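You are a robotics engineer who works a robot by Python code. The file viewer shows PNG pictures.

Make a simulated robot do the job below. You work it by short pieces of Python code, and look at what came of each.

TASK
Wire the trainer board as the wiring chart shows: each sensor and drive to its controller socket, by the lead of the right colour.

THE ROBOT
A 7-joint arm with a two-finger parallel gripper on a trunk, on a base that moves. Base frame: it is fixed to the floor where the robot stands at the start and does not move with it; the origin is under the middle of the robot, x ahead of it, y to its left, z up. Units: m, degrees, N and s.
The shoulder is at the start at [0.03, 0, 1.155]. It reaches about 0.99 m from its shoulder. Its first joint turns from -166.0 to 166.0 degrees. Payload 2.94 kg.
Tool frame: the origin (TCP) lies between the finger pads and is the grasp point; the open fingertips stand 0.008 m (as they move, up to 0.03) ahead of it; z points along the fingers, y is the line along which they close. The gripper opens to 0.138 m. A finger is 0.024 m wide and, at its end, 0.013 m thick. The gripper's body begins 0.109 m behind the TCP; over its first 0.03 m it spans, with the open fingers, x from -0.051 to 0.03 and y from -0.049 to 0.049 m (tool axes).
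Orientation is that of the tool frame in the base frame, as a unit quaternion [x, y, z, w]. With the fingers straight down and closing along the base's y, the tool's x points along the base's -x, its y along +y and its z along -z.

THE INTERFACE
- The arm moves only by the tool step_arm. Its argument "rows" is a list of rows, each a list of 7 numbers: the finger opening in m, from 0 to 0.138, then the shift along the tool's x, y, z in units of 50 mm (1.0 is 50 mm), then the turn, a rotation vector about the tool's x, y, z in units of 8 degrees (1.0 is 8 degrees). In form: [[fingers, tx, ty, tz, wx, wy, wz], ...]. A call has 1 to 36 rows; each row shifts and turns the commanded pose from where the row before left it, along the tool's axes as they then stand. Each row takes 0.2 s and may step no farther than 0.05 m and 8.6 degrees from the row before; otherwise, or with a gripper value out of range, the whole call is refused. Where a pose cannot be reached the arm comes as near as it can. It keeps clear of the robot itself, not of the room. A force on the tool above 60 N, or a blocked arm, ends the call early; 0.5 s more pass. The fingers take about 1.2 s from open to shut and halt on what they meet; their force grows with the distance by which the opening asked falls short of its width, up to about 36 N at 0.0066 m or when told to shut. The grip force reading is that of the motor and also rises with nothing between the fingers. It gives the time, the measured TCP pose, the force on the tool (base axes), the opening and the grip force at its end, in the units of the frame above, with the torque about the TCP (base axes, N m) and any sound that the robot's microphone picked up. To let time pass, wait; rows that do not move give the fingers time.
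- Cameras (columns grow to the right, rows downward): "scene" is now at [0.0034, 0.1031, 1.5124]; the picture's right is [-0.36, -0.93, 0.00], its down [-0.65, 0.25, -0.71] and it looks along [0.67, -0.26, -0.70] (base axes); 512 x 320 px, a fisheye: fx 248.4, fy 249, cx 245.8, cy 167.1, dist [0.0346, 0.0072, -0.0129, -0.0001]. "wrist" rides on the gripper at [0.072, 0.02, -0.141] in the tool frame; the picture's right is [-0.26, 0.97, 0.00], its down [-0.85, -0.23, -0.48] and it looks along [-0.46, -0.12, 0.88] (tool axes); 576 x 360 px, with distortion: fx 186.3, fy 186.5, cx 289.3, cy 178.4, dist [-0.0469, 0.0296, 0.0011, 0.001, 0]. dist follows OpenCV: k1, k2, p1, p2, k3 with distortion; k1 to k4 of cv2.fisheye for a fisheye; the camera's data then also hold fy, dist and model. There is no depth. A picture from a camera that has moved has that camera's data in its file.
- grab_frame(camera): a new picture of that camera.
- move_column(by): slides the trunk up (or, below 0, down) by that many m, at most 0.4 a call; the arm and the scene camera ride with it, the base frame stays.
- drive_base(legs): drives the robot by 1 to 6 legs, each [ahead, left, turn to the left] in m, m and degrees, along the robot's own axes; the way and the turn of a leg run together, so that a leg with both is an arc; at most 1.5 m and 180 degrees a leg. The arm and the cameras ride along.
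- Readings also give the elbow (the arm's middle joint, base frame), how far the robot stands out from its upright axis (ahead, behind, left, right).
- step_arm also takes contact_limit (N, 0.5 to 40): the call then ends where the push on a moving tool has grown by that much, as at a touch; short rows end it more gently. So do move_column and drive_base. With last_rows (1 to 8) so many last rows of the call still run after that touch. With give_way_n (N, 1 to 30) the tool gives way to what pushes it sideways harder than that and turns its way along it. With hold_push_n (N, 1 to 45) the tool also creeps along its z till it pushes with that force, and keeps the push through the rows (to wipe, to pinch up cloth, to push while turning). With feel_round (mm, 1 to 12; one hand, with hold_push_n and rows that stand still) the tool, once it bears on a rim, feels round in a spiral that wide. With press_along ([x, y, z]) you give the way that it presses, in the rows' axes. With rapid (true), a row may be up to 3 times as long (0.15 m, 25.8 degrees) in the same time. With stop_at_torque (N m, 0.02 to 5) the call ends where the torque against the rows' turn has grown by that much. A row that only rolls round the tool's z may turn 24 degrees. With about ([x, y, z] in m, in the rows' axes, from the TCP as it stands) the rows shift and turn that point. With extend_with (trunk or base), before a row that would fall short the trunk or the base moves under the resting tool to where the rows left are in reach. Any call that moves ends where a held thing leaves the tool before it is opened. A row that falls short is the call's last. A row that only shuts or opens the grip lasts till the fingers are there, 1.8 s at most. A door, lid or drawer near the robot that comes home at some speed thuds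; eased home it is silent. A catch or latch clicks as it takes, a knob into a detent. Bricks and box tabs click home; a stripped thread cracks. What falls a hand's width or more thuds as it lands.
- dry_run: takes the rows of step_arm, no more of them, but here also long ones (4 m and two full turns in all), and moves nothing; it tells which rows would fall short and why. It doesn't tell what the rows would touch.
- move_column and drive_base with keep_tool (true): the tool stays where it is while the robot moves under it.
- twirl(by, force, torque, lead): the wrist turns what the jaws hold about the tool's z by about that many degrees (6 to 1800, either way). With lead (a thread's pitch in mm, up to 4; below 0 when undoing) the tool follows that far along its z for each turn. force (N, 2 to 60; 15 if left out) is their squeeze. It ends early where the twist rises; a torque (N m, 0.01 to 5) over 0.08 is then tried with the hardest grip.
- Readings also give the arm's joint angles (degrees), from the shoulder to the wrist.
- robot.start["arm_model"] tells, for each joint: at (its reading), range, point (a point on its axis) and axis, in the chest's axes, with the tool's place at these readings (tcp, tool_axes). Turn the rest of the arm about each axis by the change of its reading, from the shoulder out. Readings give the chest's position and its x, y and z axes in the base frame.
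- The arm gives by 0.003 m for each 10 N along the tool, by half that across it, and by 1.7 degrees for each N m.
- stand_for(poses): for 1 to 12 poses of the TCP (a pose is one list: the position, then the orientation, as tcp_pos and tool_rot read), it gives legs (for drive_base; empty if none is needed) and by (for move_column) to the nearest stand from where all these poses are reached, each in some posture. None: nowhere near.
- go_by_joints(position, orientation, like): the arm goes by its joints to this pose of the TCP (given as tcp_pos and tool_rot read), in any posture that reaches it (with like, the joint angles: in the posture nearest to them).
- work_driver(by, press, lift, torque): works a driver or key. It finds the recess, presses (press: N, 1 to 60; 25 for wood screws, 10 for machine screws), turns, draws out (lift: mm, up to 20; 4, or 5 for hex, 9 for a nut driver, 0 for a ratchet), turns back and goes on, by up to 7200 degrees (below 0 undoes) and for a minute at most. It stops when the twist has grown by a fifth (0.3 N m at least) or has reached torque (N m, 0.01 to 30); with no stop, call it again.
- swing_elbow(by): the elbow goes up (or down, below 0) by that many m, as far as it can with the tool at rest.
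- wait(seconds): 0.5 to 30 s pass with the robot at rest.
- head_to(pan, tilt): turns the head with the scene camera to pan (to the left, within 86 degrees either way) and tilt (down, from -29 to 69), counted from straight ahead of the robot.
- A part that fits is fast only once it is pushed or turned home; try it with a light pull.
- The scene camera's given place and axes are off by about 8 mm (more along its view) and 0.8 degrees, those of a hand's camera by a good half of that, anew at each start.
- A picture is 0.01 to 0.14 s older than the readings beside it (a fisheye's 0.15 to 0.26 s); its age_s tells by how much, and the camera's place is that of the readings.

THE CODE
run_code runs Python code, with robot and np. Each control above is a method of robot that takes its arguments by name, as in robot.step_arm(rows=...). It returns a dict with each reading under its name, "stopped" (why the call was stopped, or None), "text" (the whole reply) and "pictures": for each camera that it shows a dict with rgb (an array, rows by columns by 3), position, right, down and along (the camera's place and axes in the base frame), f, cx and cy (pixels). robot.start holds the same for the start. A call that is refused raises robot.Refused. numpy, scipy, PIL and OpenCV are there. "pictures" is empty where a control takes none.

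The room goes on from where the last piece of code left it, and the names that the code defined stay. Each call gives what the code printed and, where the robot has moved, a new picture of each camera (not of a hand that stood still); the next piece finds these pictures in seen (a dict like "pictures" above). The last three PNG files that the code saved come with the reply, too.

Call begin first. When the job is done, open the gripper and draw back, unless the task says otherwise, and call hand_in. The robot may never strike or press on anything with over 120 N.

Request:
begin()

```text
The code runs in /workdir/runs/start0.
clock: 0.0
tcp_pos: [0.2602, -0.2409, 1.1479]
tool_rot: [0.0, 1.0, 0.0, 0.0]
force: [0.0, 0.4, -0.2]
wrist_torque: [0.02, 0.03, 0.0]
finger_gap: 0.1382
grip_force: 0.0
joint angles: [5.1, -8.1, -37.5, 117.9, -5.3, 68.6, -40.3]
elbow: [0.0048, -0.021, 1.5167]
trunk travel left (down, up): [-0.375, 0.079]
robot x, y, heading: [-0.0, -0.0017, 0.1]
stands out: [0.311, 0.283, 0.283, 0.333]
chest position: [-0.0007, 0.0001, 1.1548]
chest axes: [[1.0, 0.0, 0.0], [0.0, 1.0, 0.0], [0.0, 0.0, 1.0]]
head pan, tilt: [-20.9, 44.4]
at 0 s; pictures: scene, wrist
```

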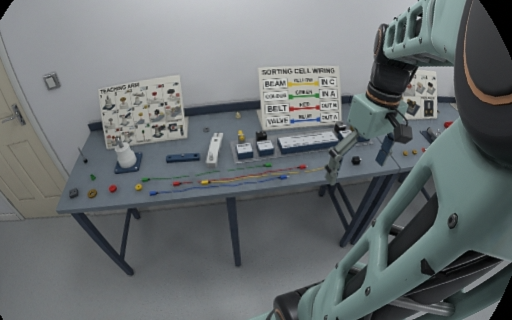

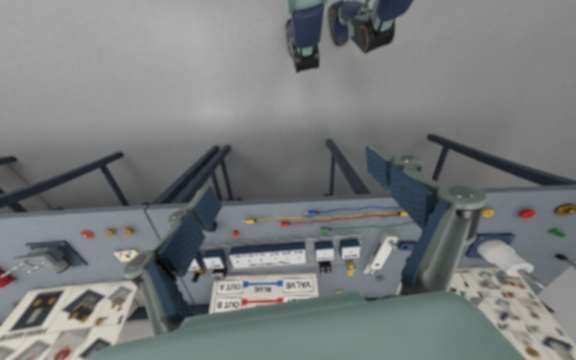

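```python
import numpy as np, cv2, json
from PIL import Image
print({k:(v if k!='pictures' else '') for k,v in robot.start.items()})
for k,p in robot.start['pictures'].items():
    print(k,{a:b for a,b in p.items() if a!='rgb'})
im=robot.start['pictures']['scene']['rgb']
Image.fromarray(im[50:220,130:400]).resize((1350,850),Image.LANCZOS).save('a.png')
```

```text
{'stopped': None, 'text': 'clock: 0.0\ntcp_pos: [0.2602, -0.2409, 1.1479]\ntool_rot: [0.0, 1.0, 0.0, 0.0]\nforce: [0.0, 0.4, -0.2]\nwrist_torque: [0.02, 0.03, 0.0]\nfinger_gap: 0.1382\ngrip_force: 0.0\njoint angles: [5.1, -8.1, -37.5, 117.9, -5.3, 68.6, -40.3]\nelbow: [0.0048, -0.021, 1.5167]\ntrunk travel left (down, up): [-0.375, 0.079]\nrobot x, y, heading: [-0.0, -0.0017, 0.1]\nstands out: [0.311, 0.283, 0.283, 0.333]\nchest position: [-0.0007, 0.0001, 1.1548]\nchest axes: [[1.0, 0.0, 0.0], [0.0, 1.0, 0.0], [0.0, 0.0, 1.0]]\nhead pan, tilt: [-20.9, 44.4]', 'clock': 0.0, 'tcp_pos': [0.2602, -0.2409, 1.1479], 'tool_rot': [0.0, 1.0, 0.0, 0.0], 'force': [0.0, 0.4, -0.2], 'wrist_torque': [0.02, 0.03, 0.0], 'finger_gap': 0.1382, 'grip_force': 0.0, 'joint angles': [5.1, -8.1, -37.5, 117.9, -5.3, 68.6, -40.3], 'elbow': [0.0048, -0.021, 1.5167], 'trunk travel left (down, up)': [-0.375, 0.079], 'robot x, y, heading': [-0.0, -0.0017, 0.1], 'stands out': [0.311, 0.283, 0.283, 0.333], 'chest position': [-0.0007, 0.0001, 1.1548], 'chest axes': [[1.0, 0.0, 0.0], [0.0, 1.0, 0.0], [0.0, 0.0, 1.0]], 'head pan, tilt': [-20.9, 44.4], 'pictures': '', 'arm_model': {'at': [5.08, -8.13, -37.46, 117.92, -5.3, 68.64, -40.34], 'range': [[-164.0, 164.0], [-84.0, 118.0], [-147.0, 147.0], [2.0, 147.0], [-164.0, 164.0], [-115.0, 115.0], [-172.0, 172.0]], 'point': [[0.03, 0.0, -0.14], [0.03, 0.0, 0.0], [0.0148, 0.0013, 0.1069], [0.0042,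 -0.0186, 0.3602], [0.0911, -0.0965, 0.3511], [0.2601, -0.24, 0.2644], [0.2601, -0.24, 0.1944]], 'axis': [[0.0, 0.0, -1.0], [0.0886, 0.9961, 0.0], [-0.1409, 0.0125, 0.99], [0.6701, 0.7372, 0.086], [0.7099, -0.6027, -0.3644], [0.6473, 0.7623, 0.0], [-0.0001, 0.0001, -1.0]], 'slides': [False, False, False, False, False, False, False], 'tcp': [0.2601, -0.24, -0.0076], 'tool_axes': [[-1.0, 0.0, 0.0001], [0.0, 1.0, 0.0001], [-0.0001, 0.0001, -1.0]]}}
scene {'position': array([0.0034, 0.1031, 1.5124]), 'right': array([-0.3571, -0.9341,  0.    ]), 'down': array([-0.6532,  0.2497, -0.7149]), 'along': array([ 0.6677, -0.2553, -0.6993]), 'f': 248.4, 'cx': 245.8, 'cy': 167.1, 'fy': 249.0, 'dist': array([ 0.0346,  0.0072, -0.0129, -0.0001]), 'model': 'fisheye', 'age_s': 0.243}
wrist {'position': array([ 0.1876, -0.2201,  1.2886]), 'right': array([ 0.2618,  0.9651, -0.0016]), 'down': array([ 0.8497, -0.2298,  0.4745]), 'along': array([ 0.4575, -0.1256, -0.8802]), 'f': 186.3, 'cx': 289.3, 'cy': 178.4, 'fy': 186.5, 'dist': array([-0.0469,  0.0296,  0.0011,  0.001 ,  0.    ]), 'model': 'radial', 'age_s': 0.039}
at 0 s; pictures: a.png
```

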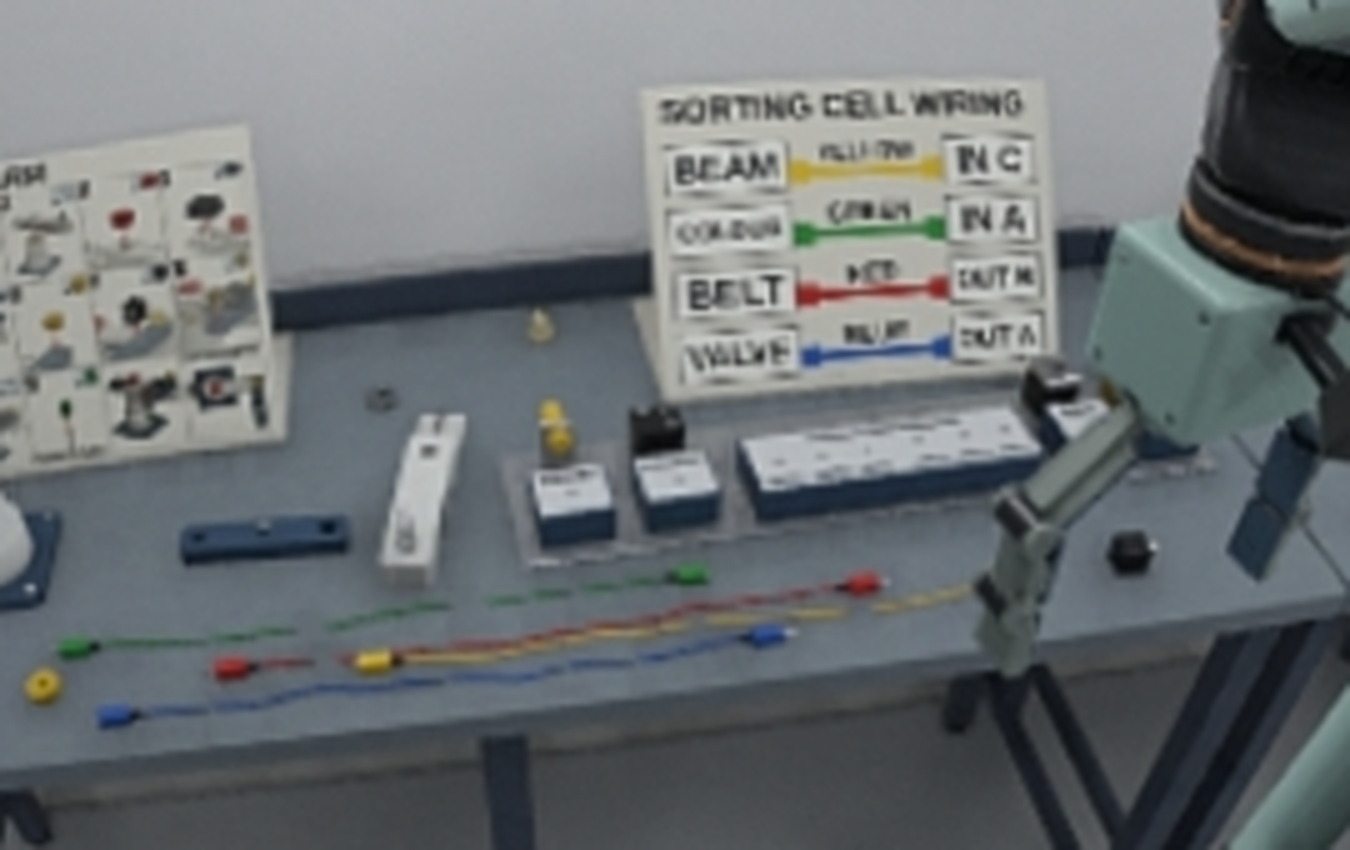

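```python
from scipy.spatial.transform import Rotation as Rot
import pickle, time
def Kmat(p): return np.array([[p['f'],0,p['cx']],[0,p.get('fy',p['f']),p['cy']],[0,0,1.]])
def Rcam(p):
    R=np.array([p['right'],p['down'],p['along']],float).T
    u,s,vt=np.linalg.svd(R); return u@vt
def ray(p,uv):
    pts=np.array(uv,float).reshape(-1,1,2)
    if p['model']=='fisheye':
        n=cv2.fisheye.undistortPoints(pts,Kmat(p),np.array(p['dist'],float).reshape(4,1))
    else:
        n=cv2.undistortPointsIter(pts,Kmat(p),np.array(p['dist'],float),None,None,(cv2.TERM_CRITERIA_COUNT|cv2.TERM_CRITERIA_EPS,100,1e-9))
    n=n.reshape(-1,2); d=np.c_[n,np.ones(len(n))]@Rcam(p).T
    d/=np.linalg.norm(d,axis=1)[:,None]
    return d[0] if np.ndim(uv)==1 else d
def proj(p,X):
    Xs=np.array(X,float).reshape(-1,3)
    c=(Xs-p['position'])@Rcam(p)
    if p['model']=='fisheye':
        uv,_=cv2.fisheye.projectPoints(c.reshape(-1,1,3),np.zeros(3),np.zeros(3),Kmat(p),np.array(p['dist'],float).reshape(4,1))
    else:
        uv,_=cv2.projectPoints(c.reshape(-1,1,3),np.zeros(3),np.zeros(3),Kmat(p),np.array(p['dist'],float))
    uv=uv.reshape(-1,2)
    return uv[0] if np.ndim(X)==1 else uv
def onz(p,uv,z):
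    d=ray(p,uv); o=np.array(p['position'])
    if d.ndim==1: return o+d*(z-o[2])/d[2]
    return o+d*((z-o[2])/d[:,2])[:,None]
def tri(obs):
    A=np.zeros((3,3));b=np.zeros(3)
    for p,uv in obs:
        d=ray(p,uv);M=np.eye(3)-np.outer(d,d);A+=M;b+=M@np.array(p['position'])
    X=np.linalg.solve(A,b)
    return X,[np.round(proj(p,X)-np.array(uv),1).tolist() for p,uv in obs]
def crop(p,box,s=4,name='a.png'):
    im=p['rgb'] if isinstance(p,dict) else p
    x0,y0,x1,y1=box
    Image.fromarray(im[y0:y1,x0:x1]).resize(((x1-x0)*s,(y1-y0)*s),Image.BICUBIC).save(name)
S0=robot.start['pictures']['scene'];W0=robot.start['pictures']['wrist']
crop(W0,(170,180,450,320),5)
print(tri([(S0,(130+768/5,50+634/5)),(W0,(311,213))]))
print(tri([(S0,(130+863/5,50+583/5)),(W0,(285,224))]))
print(tri([(S0,(130+690/5,50+575/5)),(W0,(326,230))]))
print(tri([(S0,(130+375/5,50+660/5)),(W0,(403,213))]))
```

```text
(array([ 0.53995949, -0.25064865,  0.8521867 ]), [[-0.2, -0.7], [-0.2, -0.9]])
(array([ 0.54239896, -0.33040008,  0.87420411]), [[-0.1, -0.6], [-0.1, -0.8]])
(array([ 0.61042538, -0.21904813,  0.86003167]), [[-0.1, -0.7], [-0.1, -0.9]])
(array([0.63300475, 0.02494434, 0.83392396]), [[-0.1, -0.3], [-0.1, -0.3]])
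at 0 s; pictures: a.png
```

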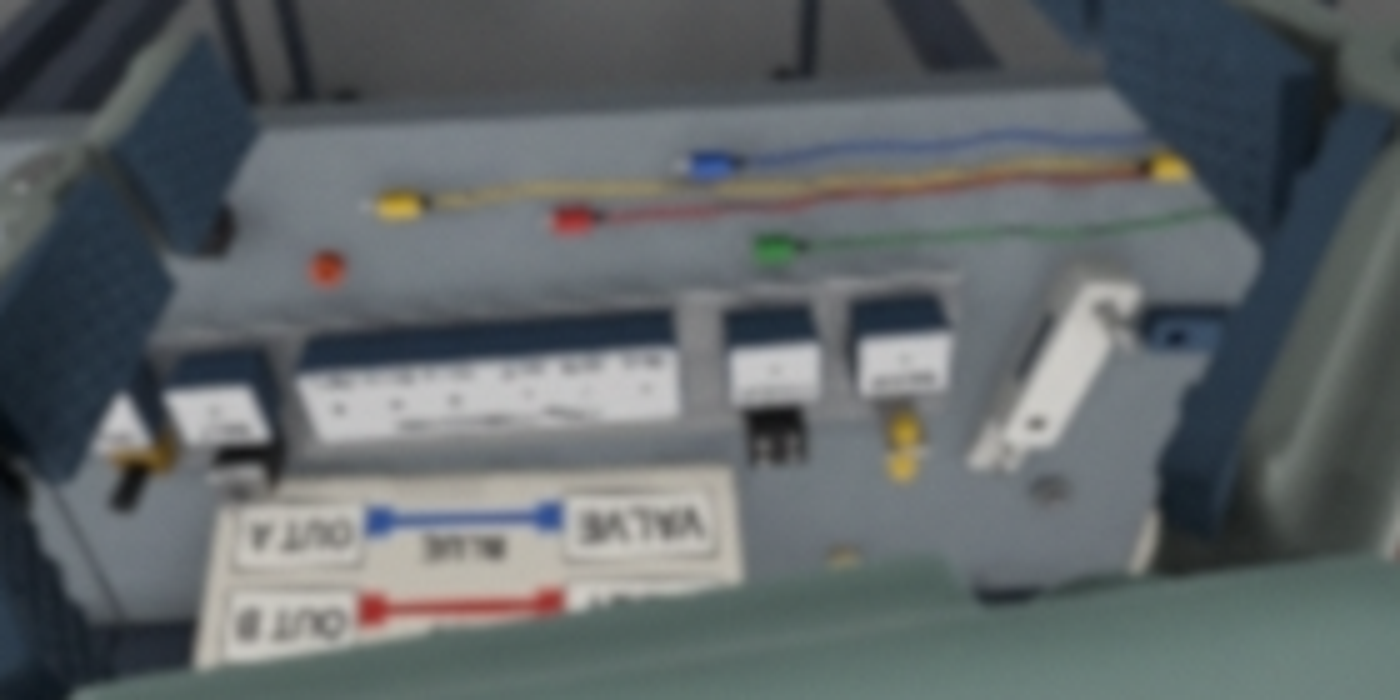

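```python
def sc(u,v): return (130+u/5,50+v/5)
for n,uv,z in [('edgeL',(57,209),.85),('edge',sc(0,770),.85),('edge',sc(700,710),.85),('edge',sc(1300,600),.85),('back',sc(300,330),.85),('back',sc(1100,260),.85),
 ('gL',sc(75,648),.855),('gR',sc(690,575),.855),('rL',sc(230,668),.855),('rR',sc(863,583),.855),('yL',sc(375,660),.855),('bL',sc(115,715),.855),('bR',sc(768,634),.855),
 ('boardFL',sc(525,568),.85),('boardFR',sc(1215,470),.85),('beam',sc(570,492),.89),('colour',sc(675,476),.89),('ctrlFL',sc(755,485),.89),('ctrlFR',sc(1040,445),.89),('chartL',sc(665,398),.85),('chartR',sc(1060,365),.85)]:
    print(n,onz(S0,uv,z).round(3))
print(onz(W0,(250,221),.855))
```

```text
edgeL [0.681 0.626 0.85 ]
edge [0.608 0.31  0.85 ]
edge [ 0.49  -0.173  0.85 ]
edge [ 0.404 -0.697  0.85 ]
back [ 1.076 -0.008  0.85 ]
back [ 0.922 -0.894  0.85 ]
gL [0.704 0.243 0.855]
gR [ 0.611 -0.22   0.855]
rL [0.642 0.13  0.855]
rR [ 0.556 -0.342  0.855]
yL [0.612 0.028 0.855]
bL [0.626 0.219 0.855]
bR [ 0.534 -0.248  0.855]
boardFL [ 0.669 -0.107  0.85 ]
boardFR [ 0.568 -0.743  0.85 ]
beam [ 0.697 -0.155  0.89 ]
colour [ 0.686 -0.239  0.89 ]
ctrlFL [ 0.654 -0.294  0.89 ]
ctrlFR [ 0.617 -0.553  0.89 ]
chartL [ 0.835 -0.299  0.85 ]
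chartR [ 0.758 -0.699  0.85 ]
[ 0.52322797 -0.4353582   0.855     ]
at 0 s; pictures: none, as the robot has not moved
```

```python
TH=np.radians(-11.8)
U=np.array([np.cos(TH),np.sin(TH),0]);V=np.array([-np.sin(TH),np.cos(TH),0]);Z=np.array([0,0,1.])
TB=np.c_[U,V,Z]
def B(u,v,z): return TB@np.array([u,v,z],float)
def T(X): return np.array(X)@TB
last=dict(robot.start); grip=[0.138]; LOG=[]
def upd(r):
    global last
    last=r
    if r.get('stopped'): print('STOPPED:',r['stopped'])
    return r
def pose(): return np.array(last['tcp_pos'],float),Rot.from_quat(last['tool_rot']).as_matrix()
def status():
    p,R=pose()
    print('tcp(T)',T(p).round(4),'z',T(R[:,2]).round(3),'y',T(R[:,1]).round(3),'F(T)',T(last['force']).round(1),'gap',last['finger_gap'],'gf',last['grip_force'],'q',last['joint angles'],'t',last['clock'])
def mkrows(p0,R0,p1,R1,g,step=0.04,ang=7.0,n=None):
    rv=Rot.from_matrix(R0.T@R1).as_rotvec()
    if n is None: n=int(max(1,np.ceil(np.linalg.norm(p1-p0)/step),np.ceil(np.degrees(np.linalg.norm(rv))/ang)))
    rows=[];R=R0.copy();dR=Rot.from_rotvec(rv/n).as_matrix()
    for i in range(n):
        t=R.T@((p1-p0)/n)
        rows.append([float(g)]+(t/0.05).tolist()+(np.degrees(rv/n)/8).tolist()); R=R@dR
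    return rows
def go(p1,R1=None,g=None,step=0.04,ang=7.0,**kw):
    p0,R0=pose()
    if R1 is None:R1=R0
    if g is not None: grip[0]=g
    rows=mkrows(p0,R0,np.array(p1,float),R1,grip[0],step,ang)
    for i in range(0,len(rows),36):
        r=upd(robot.step_arm(rows=rows[i:i+36],**kw))
        if r.get('stopped'): break
    p,R=pose()
    e=np.linalg.norm(p-p1);a=np.degrees(Rot.from_matrix(R.T@R1).magnitude())
    if (e>0.003 or a>1.5) and not r.get('stopped'): print('go off by',round(e,4),round(a,1)); print(r['text'])
    return r
def dry(p1,R1):
    p0,R0=pose()
    rows=mkrows(p0,R0,np.array(p1,float),R1,grip[0],0.1,20)
    return robot.dry_run(rows=rows)['text']
def Rzy(z,y):
    z=np.array(z,float);z/=np.linalg.norm(z);y=np.array(y,float);y-=z*(y@z);y/=np.linalg.norm(y)
    return np.c_[np.cross(y,z),y,z]
def snap(cam='wrist'):
    r=robot.grab_frame(camera=cam); p=r['pictures'][cam]
    p['tp'],p['tR']=pose()
    LOG.append(p); return p
d=B(0.06,-0.1,0)
r=upd(robot.drive_base(legs=[[d[0],d[1],-11.8]]))
print(r['text'])
r=upd(robot.head_to(pan=0,tilt=44))
r=robot.grab_frame(camera='wrist');print(r.keys(),r['text'])
```

```text
clock: 1.7
tcp_pos: [0.2319, -0.4011, 1.1471]
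tool_rot: [0.105, 0.994, 0.0, -0.001]
force: [-0.3, 0.4, 0.7]
wrist_torque: [-0.04, 0.01, -0.01]
finger_gap: 0.1382
grip_force: 0.0
joint angles: [5.1, -8.1, -37.5, 117.9, -5.3, 68.7, -40.4]
elbow: [0.0272, -0.1305, 1.5168]
trunk travel left (down, up): [-0.375, 0.079]
robot x, y, heading: [0.0226, -0.1119, -11.7]
stands out: [0.311, 0.283, 0.283, 0.333]
chest position: [0.0281, -0.1124, 1.1546]
chest axes: [[0.9783, -0.2071, 0.0], [0.2071, 0.9783, -0.0002], [0.0, 0.0002, 1.0]]
head pan, tilt: [-20.9, 44.4]
dict_keys(['stopped', 'text', 'taken', 'pictures']) taken
at 3 s; pictures: scene, wrist
```

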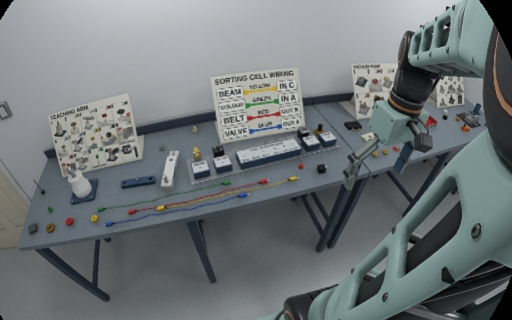

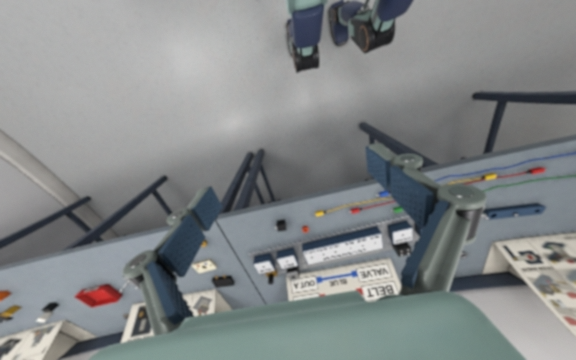

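```python
print(last['text'])
S1=seen['scene'];W1=seen['wrist']
print({a:b for a,b in S1.items() if a!='rgb'})
for uv in [(21,245),(200,222),(330,183),(450,148)]:
    print(T(onz(S1,uv,.85)).round(3))
crop(S1,(80,60,360,240),5)
```

```text
clock: 2.8
tcp_pos: [0.232, -0.4016, 1.147]
tool_rot: [0.105, 0.994, 0.0, -0.001]
force: [-0.2, -0.9, -0.7]
wrist_torque: [-0.03, 0.02, 0.02]
finger_gap: 0.1382
grip_force: 0.1
joint angles: [5.1, -8.1, -37.5, 117.9, -5.3, 68.6, -40.3]
elbow: [0.0272, -0.1305, 1.5168]
trunk travel left (down, up): [-0.375, 0.079]
robot x, y, heading: [0.0227, -0.1123, -11.7]
stands out: [0.311, 0.283, 0.283, 0.333]
chest position: [0.027, -0.1124, 1.1536]
chest axes: [[0.9783, -0.2074, 0.0], [0.2074, 0.9783, 0.0], [0.0, 0.0, 1.0]]
head pan, tilt: [-16.1, 44.4]
cut short: leg 1
{'position': array([ 0.0554, -0.0063,  1.5124]), 'right': array([-0.4709, -0.8822,  0.    ]), 'down': array([-0.6169,  0.3293, -0.7148]), 'along': array([ 0.6306, -0.3366, -0.6993]), 'f': 248.4, 'cx': 245.8, 'cy': 167.1, 'fy': 249.0, 'dist': array([ 0.0346,  0.0072, -0.0129, -0.0001]), 'model': 'fisheye', 'age_s': 0.254}
[0.544 0.729 0.85 ]
[0.507 0.025 0.85 ]
[ 0.537 -0.461  0.85 ]
[ 0.538 -1.277  0.85 ]
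at 3 s; pictures: a.png
```

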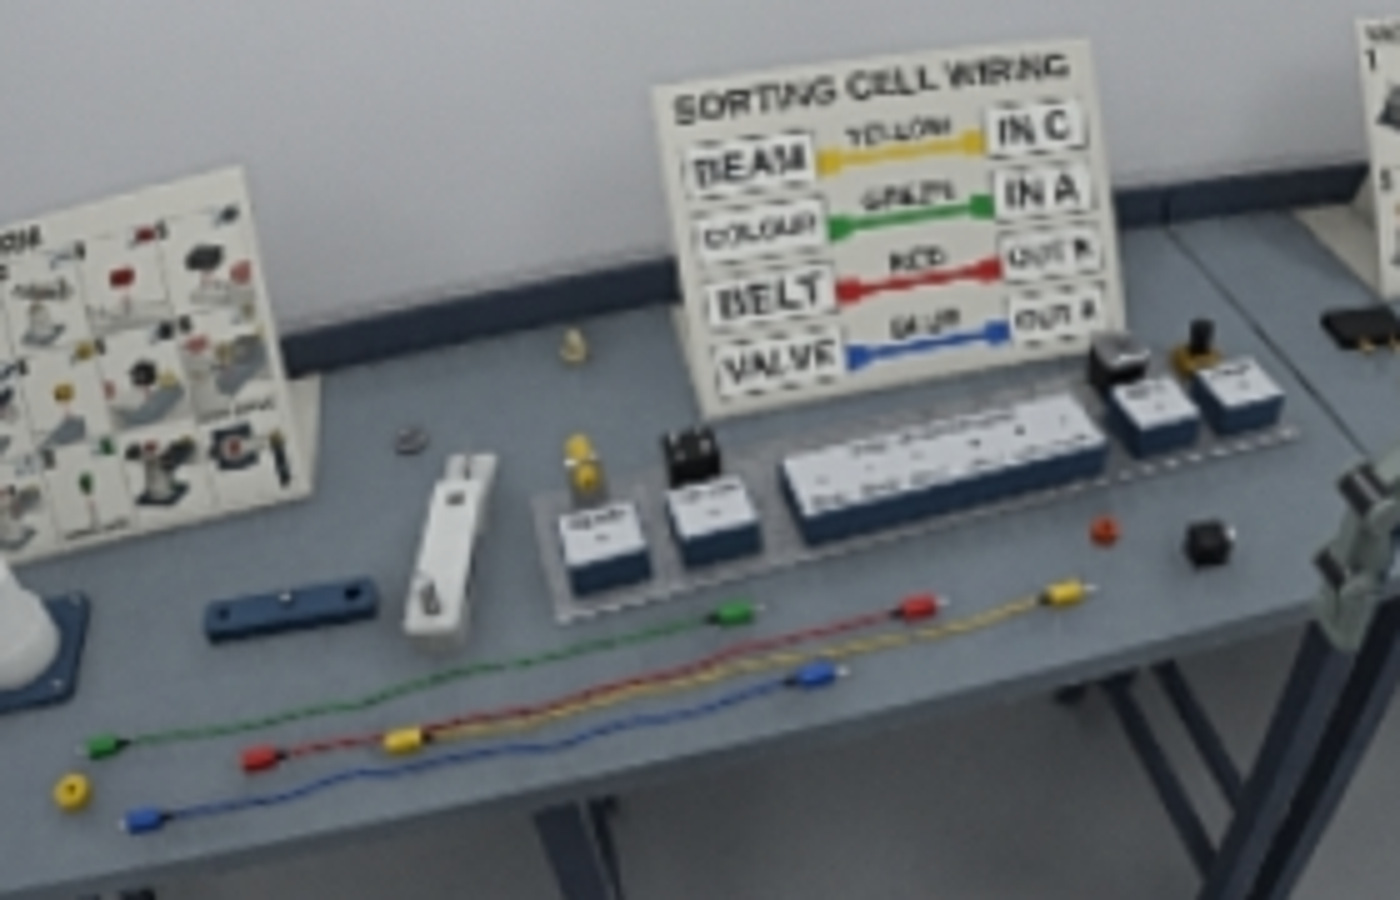

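```python
Rdown=Rzy(-Z,V)
r=go(B(0.62,-0.3,1.10),Rdown);status()
r=go(B(0.70,-0.3,0.98),Rdown);status()
r=upd(robot.head_to(pan=-10,tilt=44));print(r['text'])
P=snap(); A1=P
crop(P,(100,100,480,340),4)
```

```text
tcp(T) [ 0.62   -0.2996  1.1006] z [-0.006 -0.001 -1.   ] y [ 0.002  1.    -0.001] F(T) [ 0.6  0.1 -0.3] gap 0.1382 gf 0.0 q [3.7, 36.1, -26.2, 71.8, 15.4, 75.9, -29.3] t 4.8
tcp(T) [ 0.6996 -0.2984  0.9803] z [ 0.  0. -1.] y [-0.006  1.     0.   ] F(T) [-0.8 -0.3 -0.3] gap 0.1382 gf 0.2 q [6.2, 55.4, -23.7, 56.8, 20.4, 71.4, -27.5] t 6.1
clock: 7.1
tcp_pos: [0.6237, -0.4353, 0.9808]
tool_rot: [0.1, 0.995, -0.001, 0.002]
force: [-0.6, -0.4, 0.8]
wrist_torque: [0.01, -0.03, 0.01]
finger_gap: 0.1382
grip_force: 0.0
joint angles: [6.1, 55.1, -23.7, 57.3, 20.5, 71.0, -27.6]
elbow: [0.3486, -0.2286, 1.3337]
trunk travel left (down, up): [-0.375, 0.079]
robot x, y, heading: [0.0227, -0.1123, -11.7]
stands out: [0.701, 0.283, 0.283, 0.285]
chest position: [0.027, -0.1124, 1.1536]
chest axes: [[0.9783, -0.2074, 0.0], [0.2074, 0.9783, 0.0], [0.0, 0.0, 1.0]]
head pan, tilt: [-10.1, 43.9]
at 7 s; pictures: scene, wrist, a.png
```

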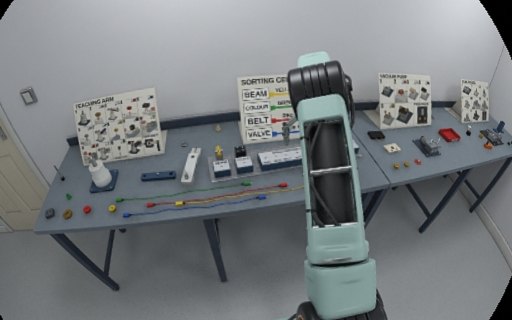

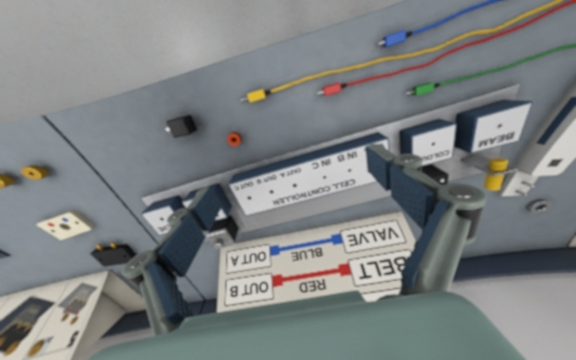

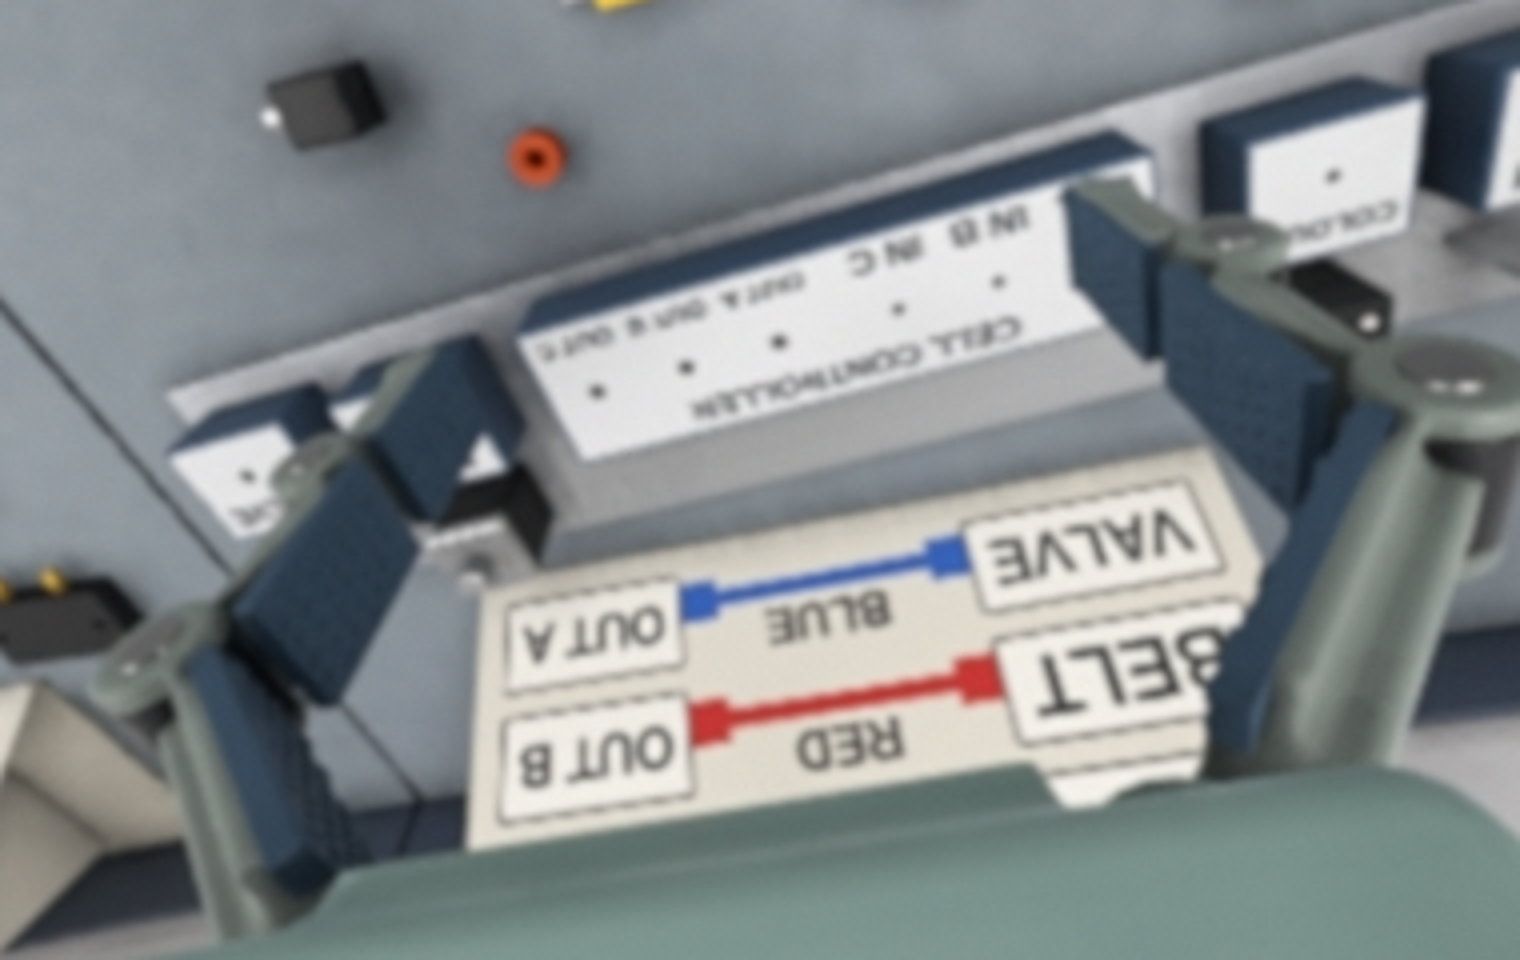

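```python
def Rt(yaw=0,pitch=0,roll=0):
    # yaw about Z; pitch>0: fingers point away from robot ; roll>0: fingers point to +V
    return Rot.from_rotvec(Z*np.radians(yaw)).as_matrix()@Rot.from_rotvec(U*np.radians(roll)).as_matrix()@Rot.from_rotvec(-V*np.radians(pitch)).as_matrix()@Rdown
def view(u,v,z,R,**kw):
    go(B(u,v,z),R,**kw); upd(robot.wait(seconds=0.5)); status(); return snap()
def sheet(ps,name='a.png',s=2,cols=2):
    ims=[cv2.resize(p['rgb'] if isinstance(p,dict) else p,None,fx=s,fy=s,interpolation=cv2.INTER_CUBIC) for p in ps]
    while len(ims)%cols: ims.append(np.zeros_like(ims[0]))
    Image.fromarray(np.vstack([np.hstack(ims[i:i+cols]) for i in range(0,len(ims),cols)])).save(name)
A2=view(0.74,-0.50,0.97,Rt(0,-10))
A3=view(0.74,-0.30,0.96,Rt(15,-10))
A4=view(0.74,-0.10,0.97,Rt(0,-10))
A5=view(0.68,-0.12,0.96,Rt(-30,0))
sheet([A2,A3,A4,A5],s=1.5)
```

```text
go off by 0.1238 6.3
clock: 9.0
tcp_pos: [0.621, -0.5171, 0.9753]
tool_rot: [0.102, 0.994, 0.004, -0.032]
force: [0.1, 1.0, -0.2]
wrist_torque: [0.02, 0.0, 0.02]
finger_gap: 0.1382
grip_force: 0.0
joint angles: [20.3, 75.7, -18.9, 14.4, 16.7, 94.0, -25.3]
elbow: [0.3534, -0.3195, 1.2062]
out of reach, approached as far as the arm can: row 3 (row 3: the arm is stretched; short by 0.022 m and 1.0 degrees)
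joints allow a turn about the tool's z of: [200.0, -140.0]
trunk travel left (down, up): [-0.375, 0.079]
robot x, y, heading: [0.0227, -0.1123, -11.7]
stands out: [0.731, 0.283, 0.283, 0.365]
chest position: [0.0266, -0.1132, 1.1522]
chest axes: [[0.9783, -0.2074, 0.0001], [0.2074, 0.9783, -0.0001], [-0.0001, 0.0001, 1.0]]
head pan, tilt: [-10.1, 43.9]
tcp(T) [ 0.7138 -0.3792  0.9756] z [-0.062 -0.002 -0.998] y [-0.002  1.    -0.002] F(T) [-0.1  0.1 -0.4] gap 0.1382 gf 0.0 q [20.3, 75.7, -18.9, 14.4, 16.7, 93.9, -25.3] t 9.5
go off by 0.076 14.5
clock: 10.1
tcp_pos: [0.6248, -0.5091, 0.9745]
tool_rot: [0.088, 0.995, 0.003, -0.036]
force: [0.1, -0.6, 0.0]
wrist_torque: [0.0, -0.03, 0.03]
finger_gap: 0.1382
grip_force: 0.2
joint angles: [19.5, 75.9, -18.8, 14.2, 16.4, 94.3, -26.0]
elbow: [0.3536, -0.3139, 1.2079]
out of reach, approached as far as the arm can: row 1 (row 1: the arm is stretched; short by 0.019 m and 4.0 degrees)
joints allow a turn about the tool's z of: [200.0, -140.0]
trunk travel left (down, up): [-0.375, 0.079]
robot x, y, heading: [0.0227, -0.1123, -11.7]
stands out: [0.735, 0.283, 0.283, 0.356]
chest position: [0.0265, -0.1134, 1.1522]
chest axes: [[0.9783, -0.2074, 0.0001], [0.2074, 0.9783, 0.0001], [-0.0001, -0.0001, 1.0]]
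head pan, tilt: [-10.1, 43.9]
tcp(T) [ 0.7158 -0.3705  0.9745] z [-0.072 -0.    -0.997] y [-0.027  1.     0.002] F(T) [ 0.6  0.5 -1.2] gap 0.1382 gf 0.1 q [19.6, 75.9, -18.8, 14.2, 16.5, 94.3, -26.0] t 10.6
tcp(T) [ 0.7376 -0.0998  0.9693] z [-0.172 -0.004 -0.985] y [-0.003  1.    -0.003] F(T) [-0.5  0.2 -0.8] gap 0.1382 gf 0.0 q [-4.7, 72.9, -20.4, 22.9, 18.8, 95.4, -3.6] t 13.0
go off by 0.0034 0.3
clock: 14.4
tcp_pos: [0.643, -0.2545, 0.9581]
tool_rot: [0.357, 0.934, 0.003, 0.0]
force: [-0.5, 1.4, -0.2]
wrist_torque: [0.0, 0.03, 0.01]
finger_gap: 0.1382
grip_force: 0.1
joint angles: [-14.9, 49.4, -27.7, 74.2, 24.1, 62.1, 14.1]
elbow: [0.3517, -0.1206, 1.368]
joints allow a turn about the tool's z of: [170.0, -230.0]
trunk travel left (down, up): [-0.375, 0.079]
robot x, y, heading: [0.0227, -0.1123, -11.7]
stands out: [0.685, 0.283, 0.283, 0.283]
chest position: [0.0258, -0.1134, 1.1554]
chest axes: [[0.9783, -0.2074, 0.0], [0.2074, 0.9783, -0.0001], [0.0, 0.0001, 1.0]]
head pan, tilt: [-10.1, 43.9]
tcp(T) [ 0.6815 -0.118   0.9578] z [-0.003  0.005 -1.   ] y [0.501 0.866 0.002] F(T) [ 1.   0.1 -0.7] gap 0.1382 gf 0.1 q [-14.9, 49.6, -27.7, 74.0, 24.0, 62.3, 14.1] t 14.9
at 15 s; pictures: scene, wrist, a.png
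```

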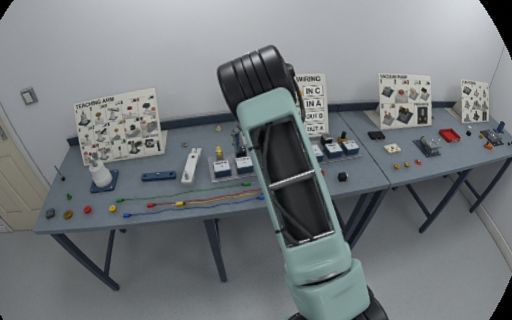

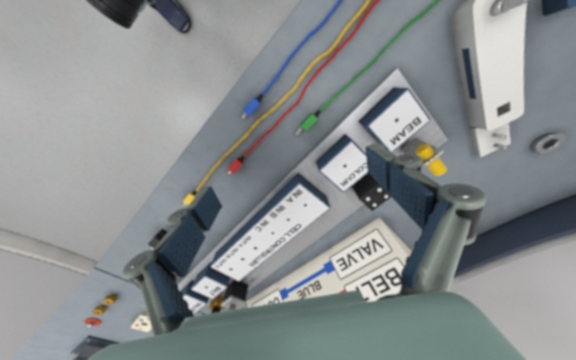

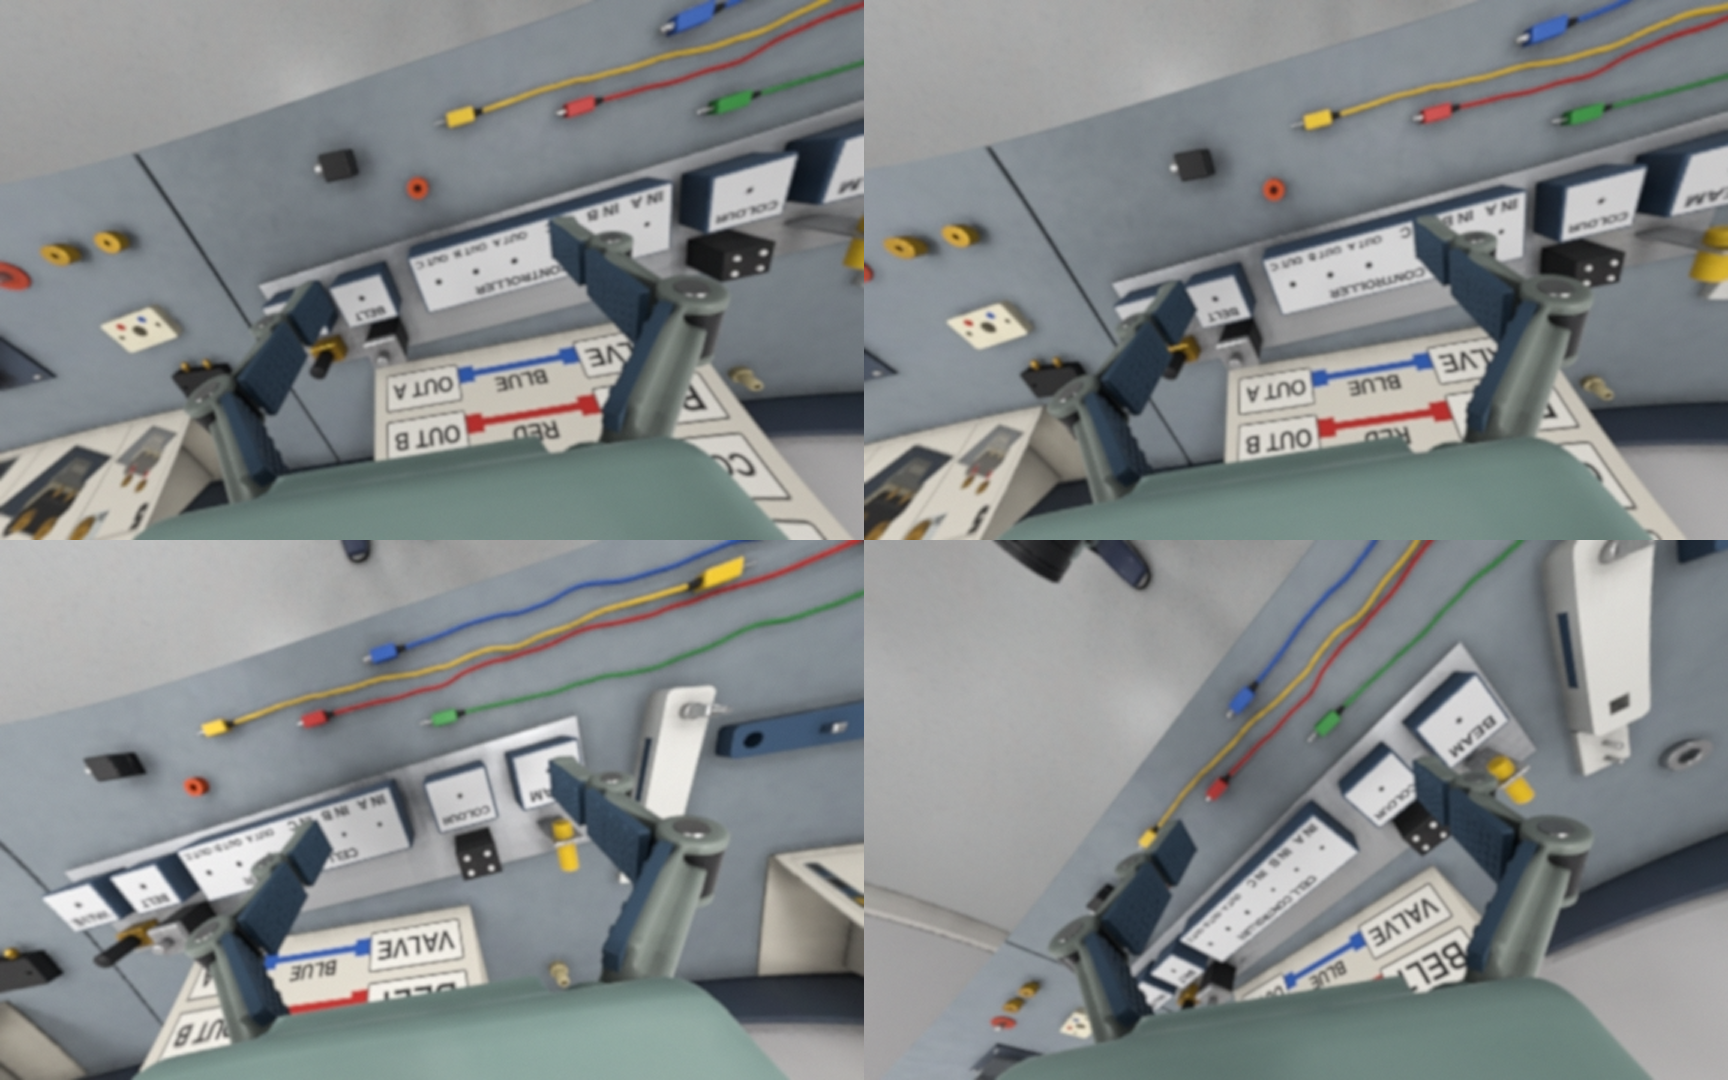

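```python
def base_to(u,v,hd=-11.8,**kw):
    x,y,h=last['robot x, y, heading']; h0=np.radians(h)
    d=B(u,v,0)[:2]-np.array([x,y])
    a=d[0]*np.cos(h0)+d[1]*np.sin(h0); l=-d[0]*np.sin(h0)+d[1]*np.cos(h0)
    r=upd(robot.drive_base(legs=[[a,l,hd-h]],**kw))
    x,y,h=last['robot x, y, heading']; print('base',T([x,y,0]).round(3),h)
go(B(0.6,-0.2,1.02),Rt(0,0))
base_to(0.16,-0.25)
status()
A6=view(0.74,-0.52,0.96,Rt(0,-15))
A7=view(0.72,-0.42,0.96,Rt(60,0))
A8=view(0.70,-0.30,0.98,Rt(90,0,0))
A9=view(0.72,-0.2,0.96,Rt(-70,0,0))
sheet([A6,A7,A8,A9],s=1.5)
```

```text
go off by 0.0043 0.3
clock: 16.8
tcp_pos: [0.5444, -0.3204, 1.0233]
tool_rot: [0.101, 0.995, -0.002, 0.001]
force: [0.5, -0.3, 0.2]
wrist_torque: [-0.02, -0.05, 0.02]
finger_gap: 0.1382
grip_force: 0.0
joint angles: [-7.3, 32.3, -24.3, 91.3, 14.6, 59.4, -21.4]
elbow: [0.2734, -0.1484, 1.4435]
joints allow a turn about the tool's z of: [220.0, -200.0]
trunk travel left (down, up): [-0.375, 0.079]
robot x, y, heading: [0.0227, -0.1123, -11.7]
stands out: [0.6, 0.283, 0.283, 0.283]
chest position: [0.0258, -0.1135, 1.1554]
chest axes: [[0.9783, -0.2074, 0.0001], [0.2074, 0.9783, 0.0], [-0.0001, 0.0, 1.0]]
head pan, tilt: [-10.1, 43.9]
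base [ 0.16  -0.247  0.   ] -11.9
tcp(T) [ 0.7098 -0.3448  1.023 ] z [ 0.  0. -1.] y [0.002 1.    0.   ] F(T) [ 0.5  0.2 -0.1] gap 0.1382 gf 0.0 q [-7.2, 32.4, -24.3, 91.1, 14.7, 59.6, -21.4] t 18.8
tcp(T) [ 0.7414 -0.5207  0.9599] z [-0.253 -0.002 -0.967] y [-0.     1.    -0.002] F(T) [-0.6  0.6  0.6] gap 0.1382 gf 0.1 q [14.5, 63.0, -22.8, 46.5, 13.3, 86.0, -30.5] t 20.9
tcp(T) [ 0.7198 -0.4205  0.961 ] z [-0.007  0.003 -1.   ] y [-0.867  0.498  0.007] F(T) [ 0.4  0.8 -0.5] gap 0.1382 gf 0.1 q [11.9, 39.7, -8.4, 86.9, 6.6, 54.1, -82.8] t 24.2
tcp(T) [ 0.6992 -0.3015  0.9774] z [ 0.003 -0.005 -1.   ] y [-1.     0.002 -0.003] F(T) [-0.8 -0.6  0.9] gap 0.1382 gf 0.0 q [4.0, 31.5, -1.9, 97.7, 1.0, 50.6, -96.6] t 26.2
tcp(T) [ 0.7205 -0.1995  0.9616] z [-0.005  0.003 -1.   ] y [ 0.94   0.342 -0.004] F(T) [-0.4 -0.3  0.1] gap 0.1382 gf 0.0 q [-31.2, 41.3, -36.7, 93.0, 28.7, 55.7, 54.3] t 31.6
at 32 s; pictures: scene, wrist, a.png
```

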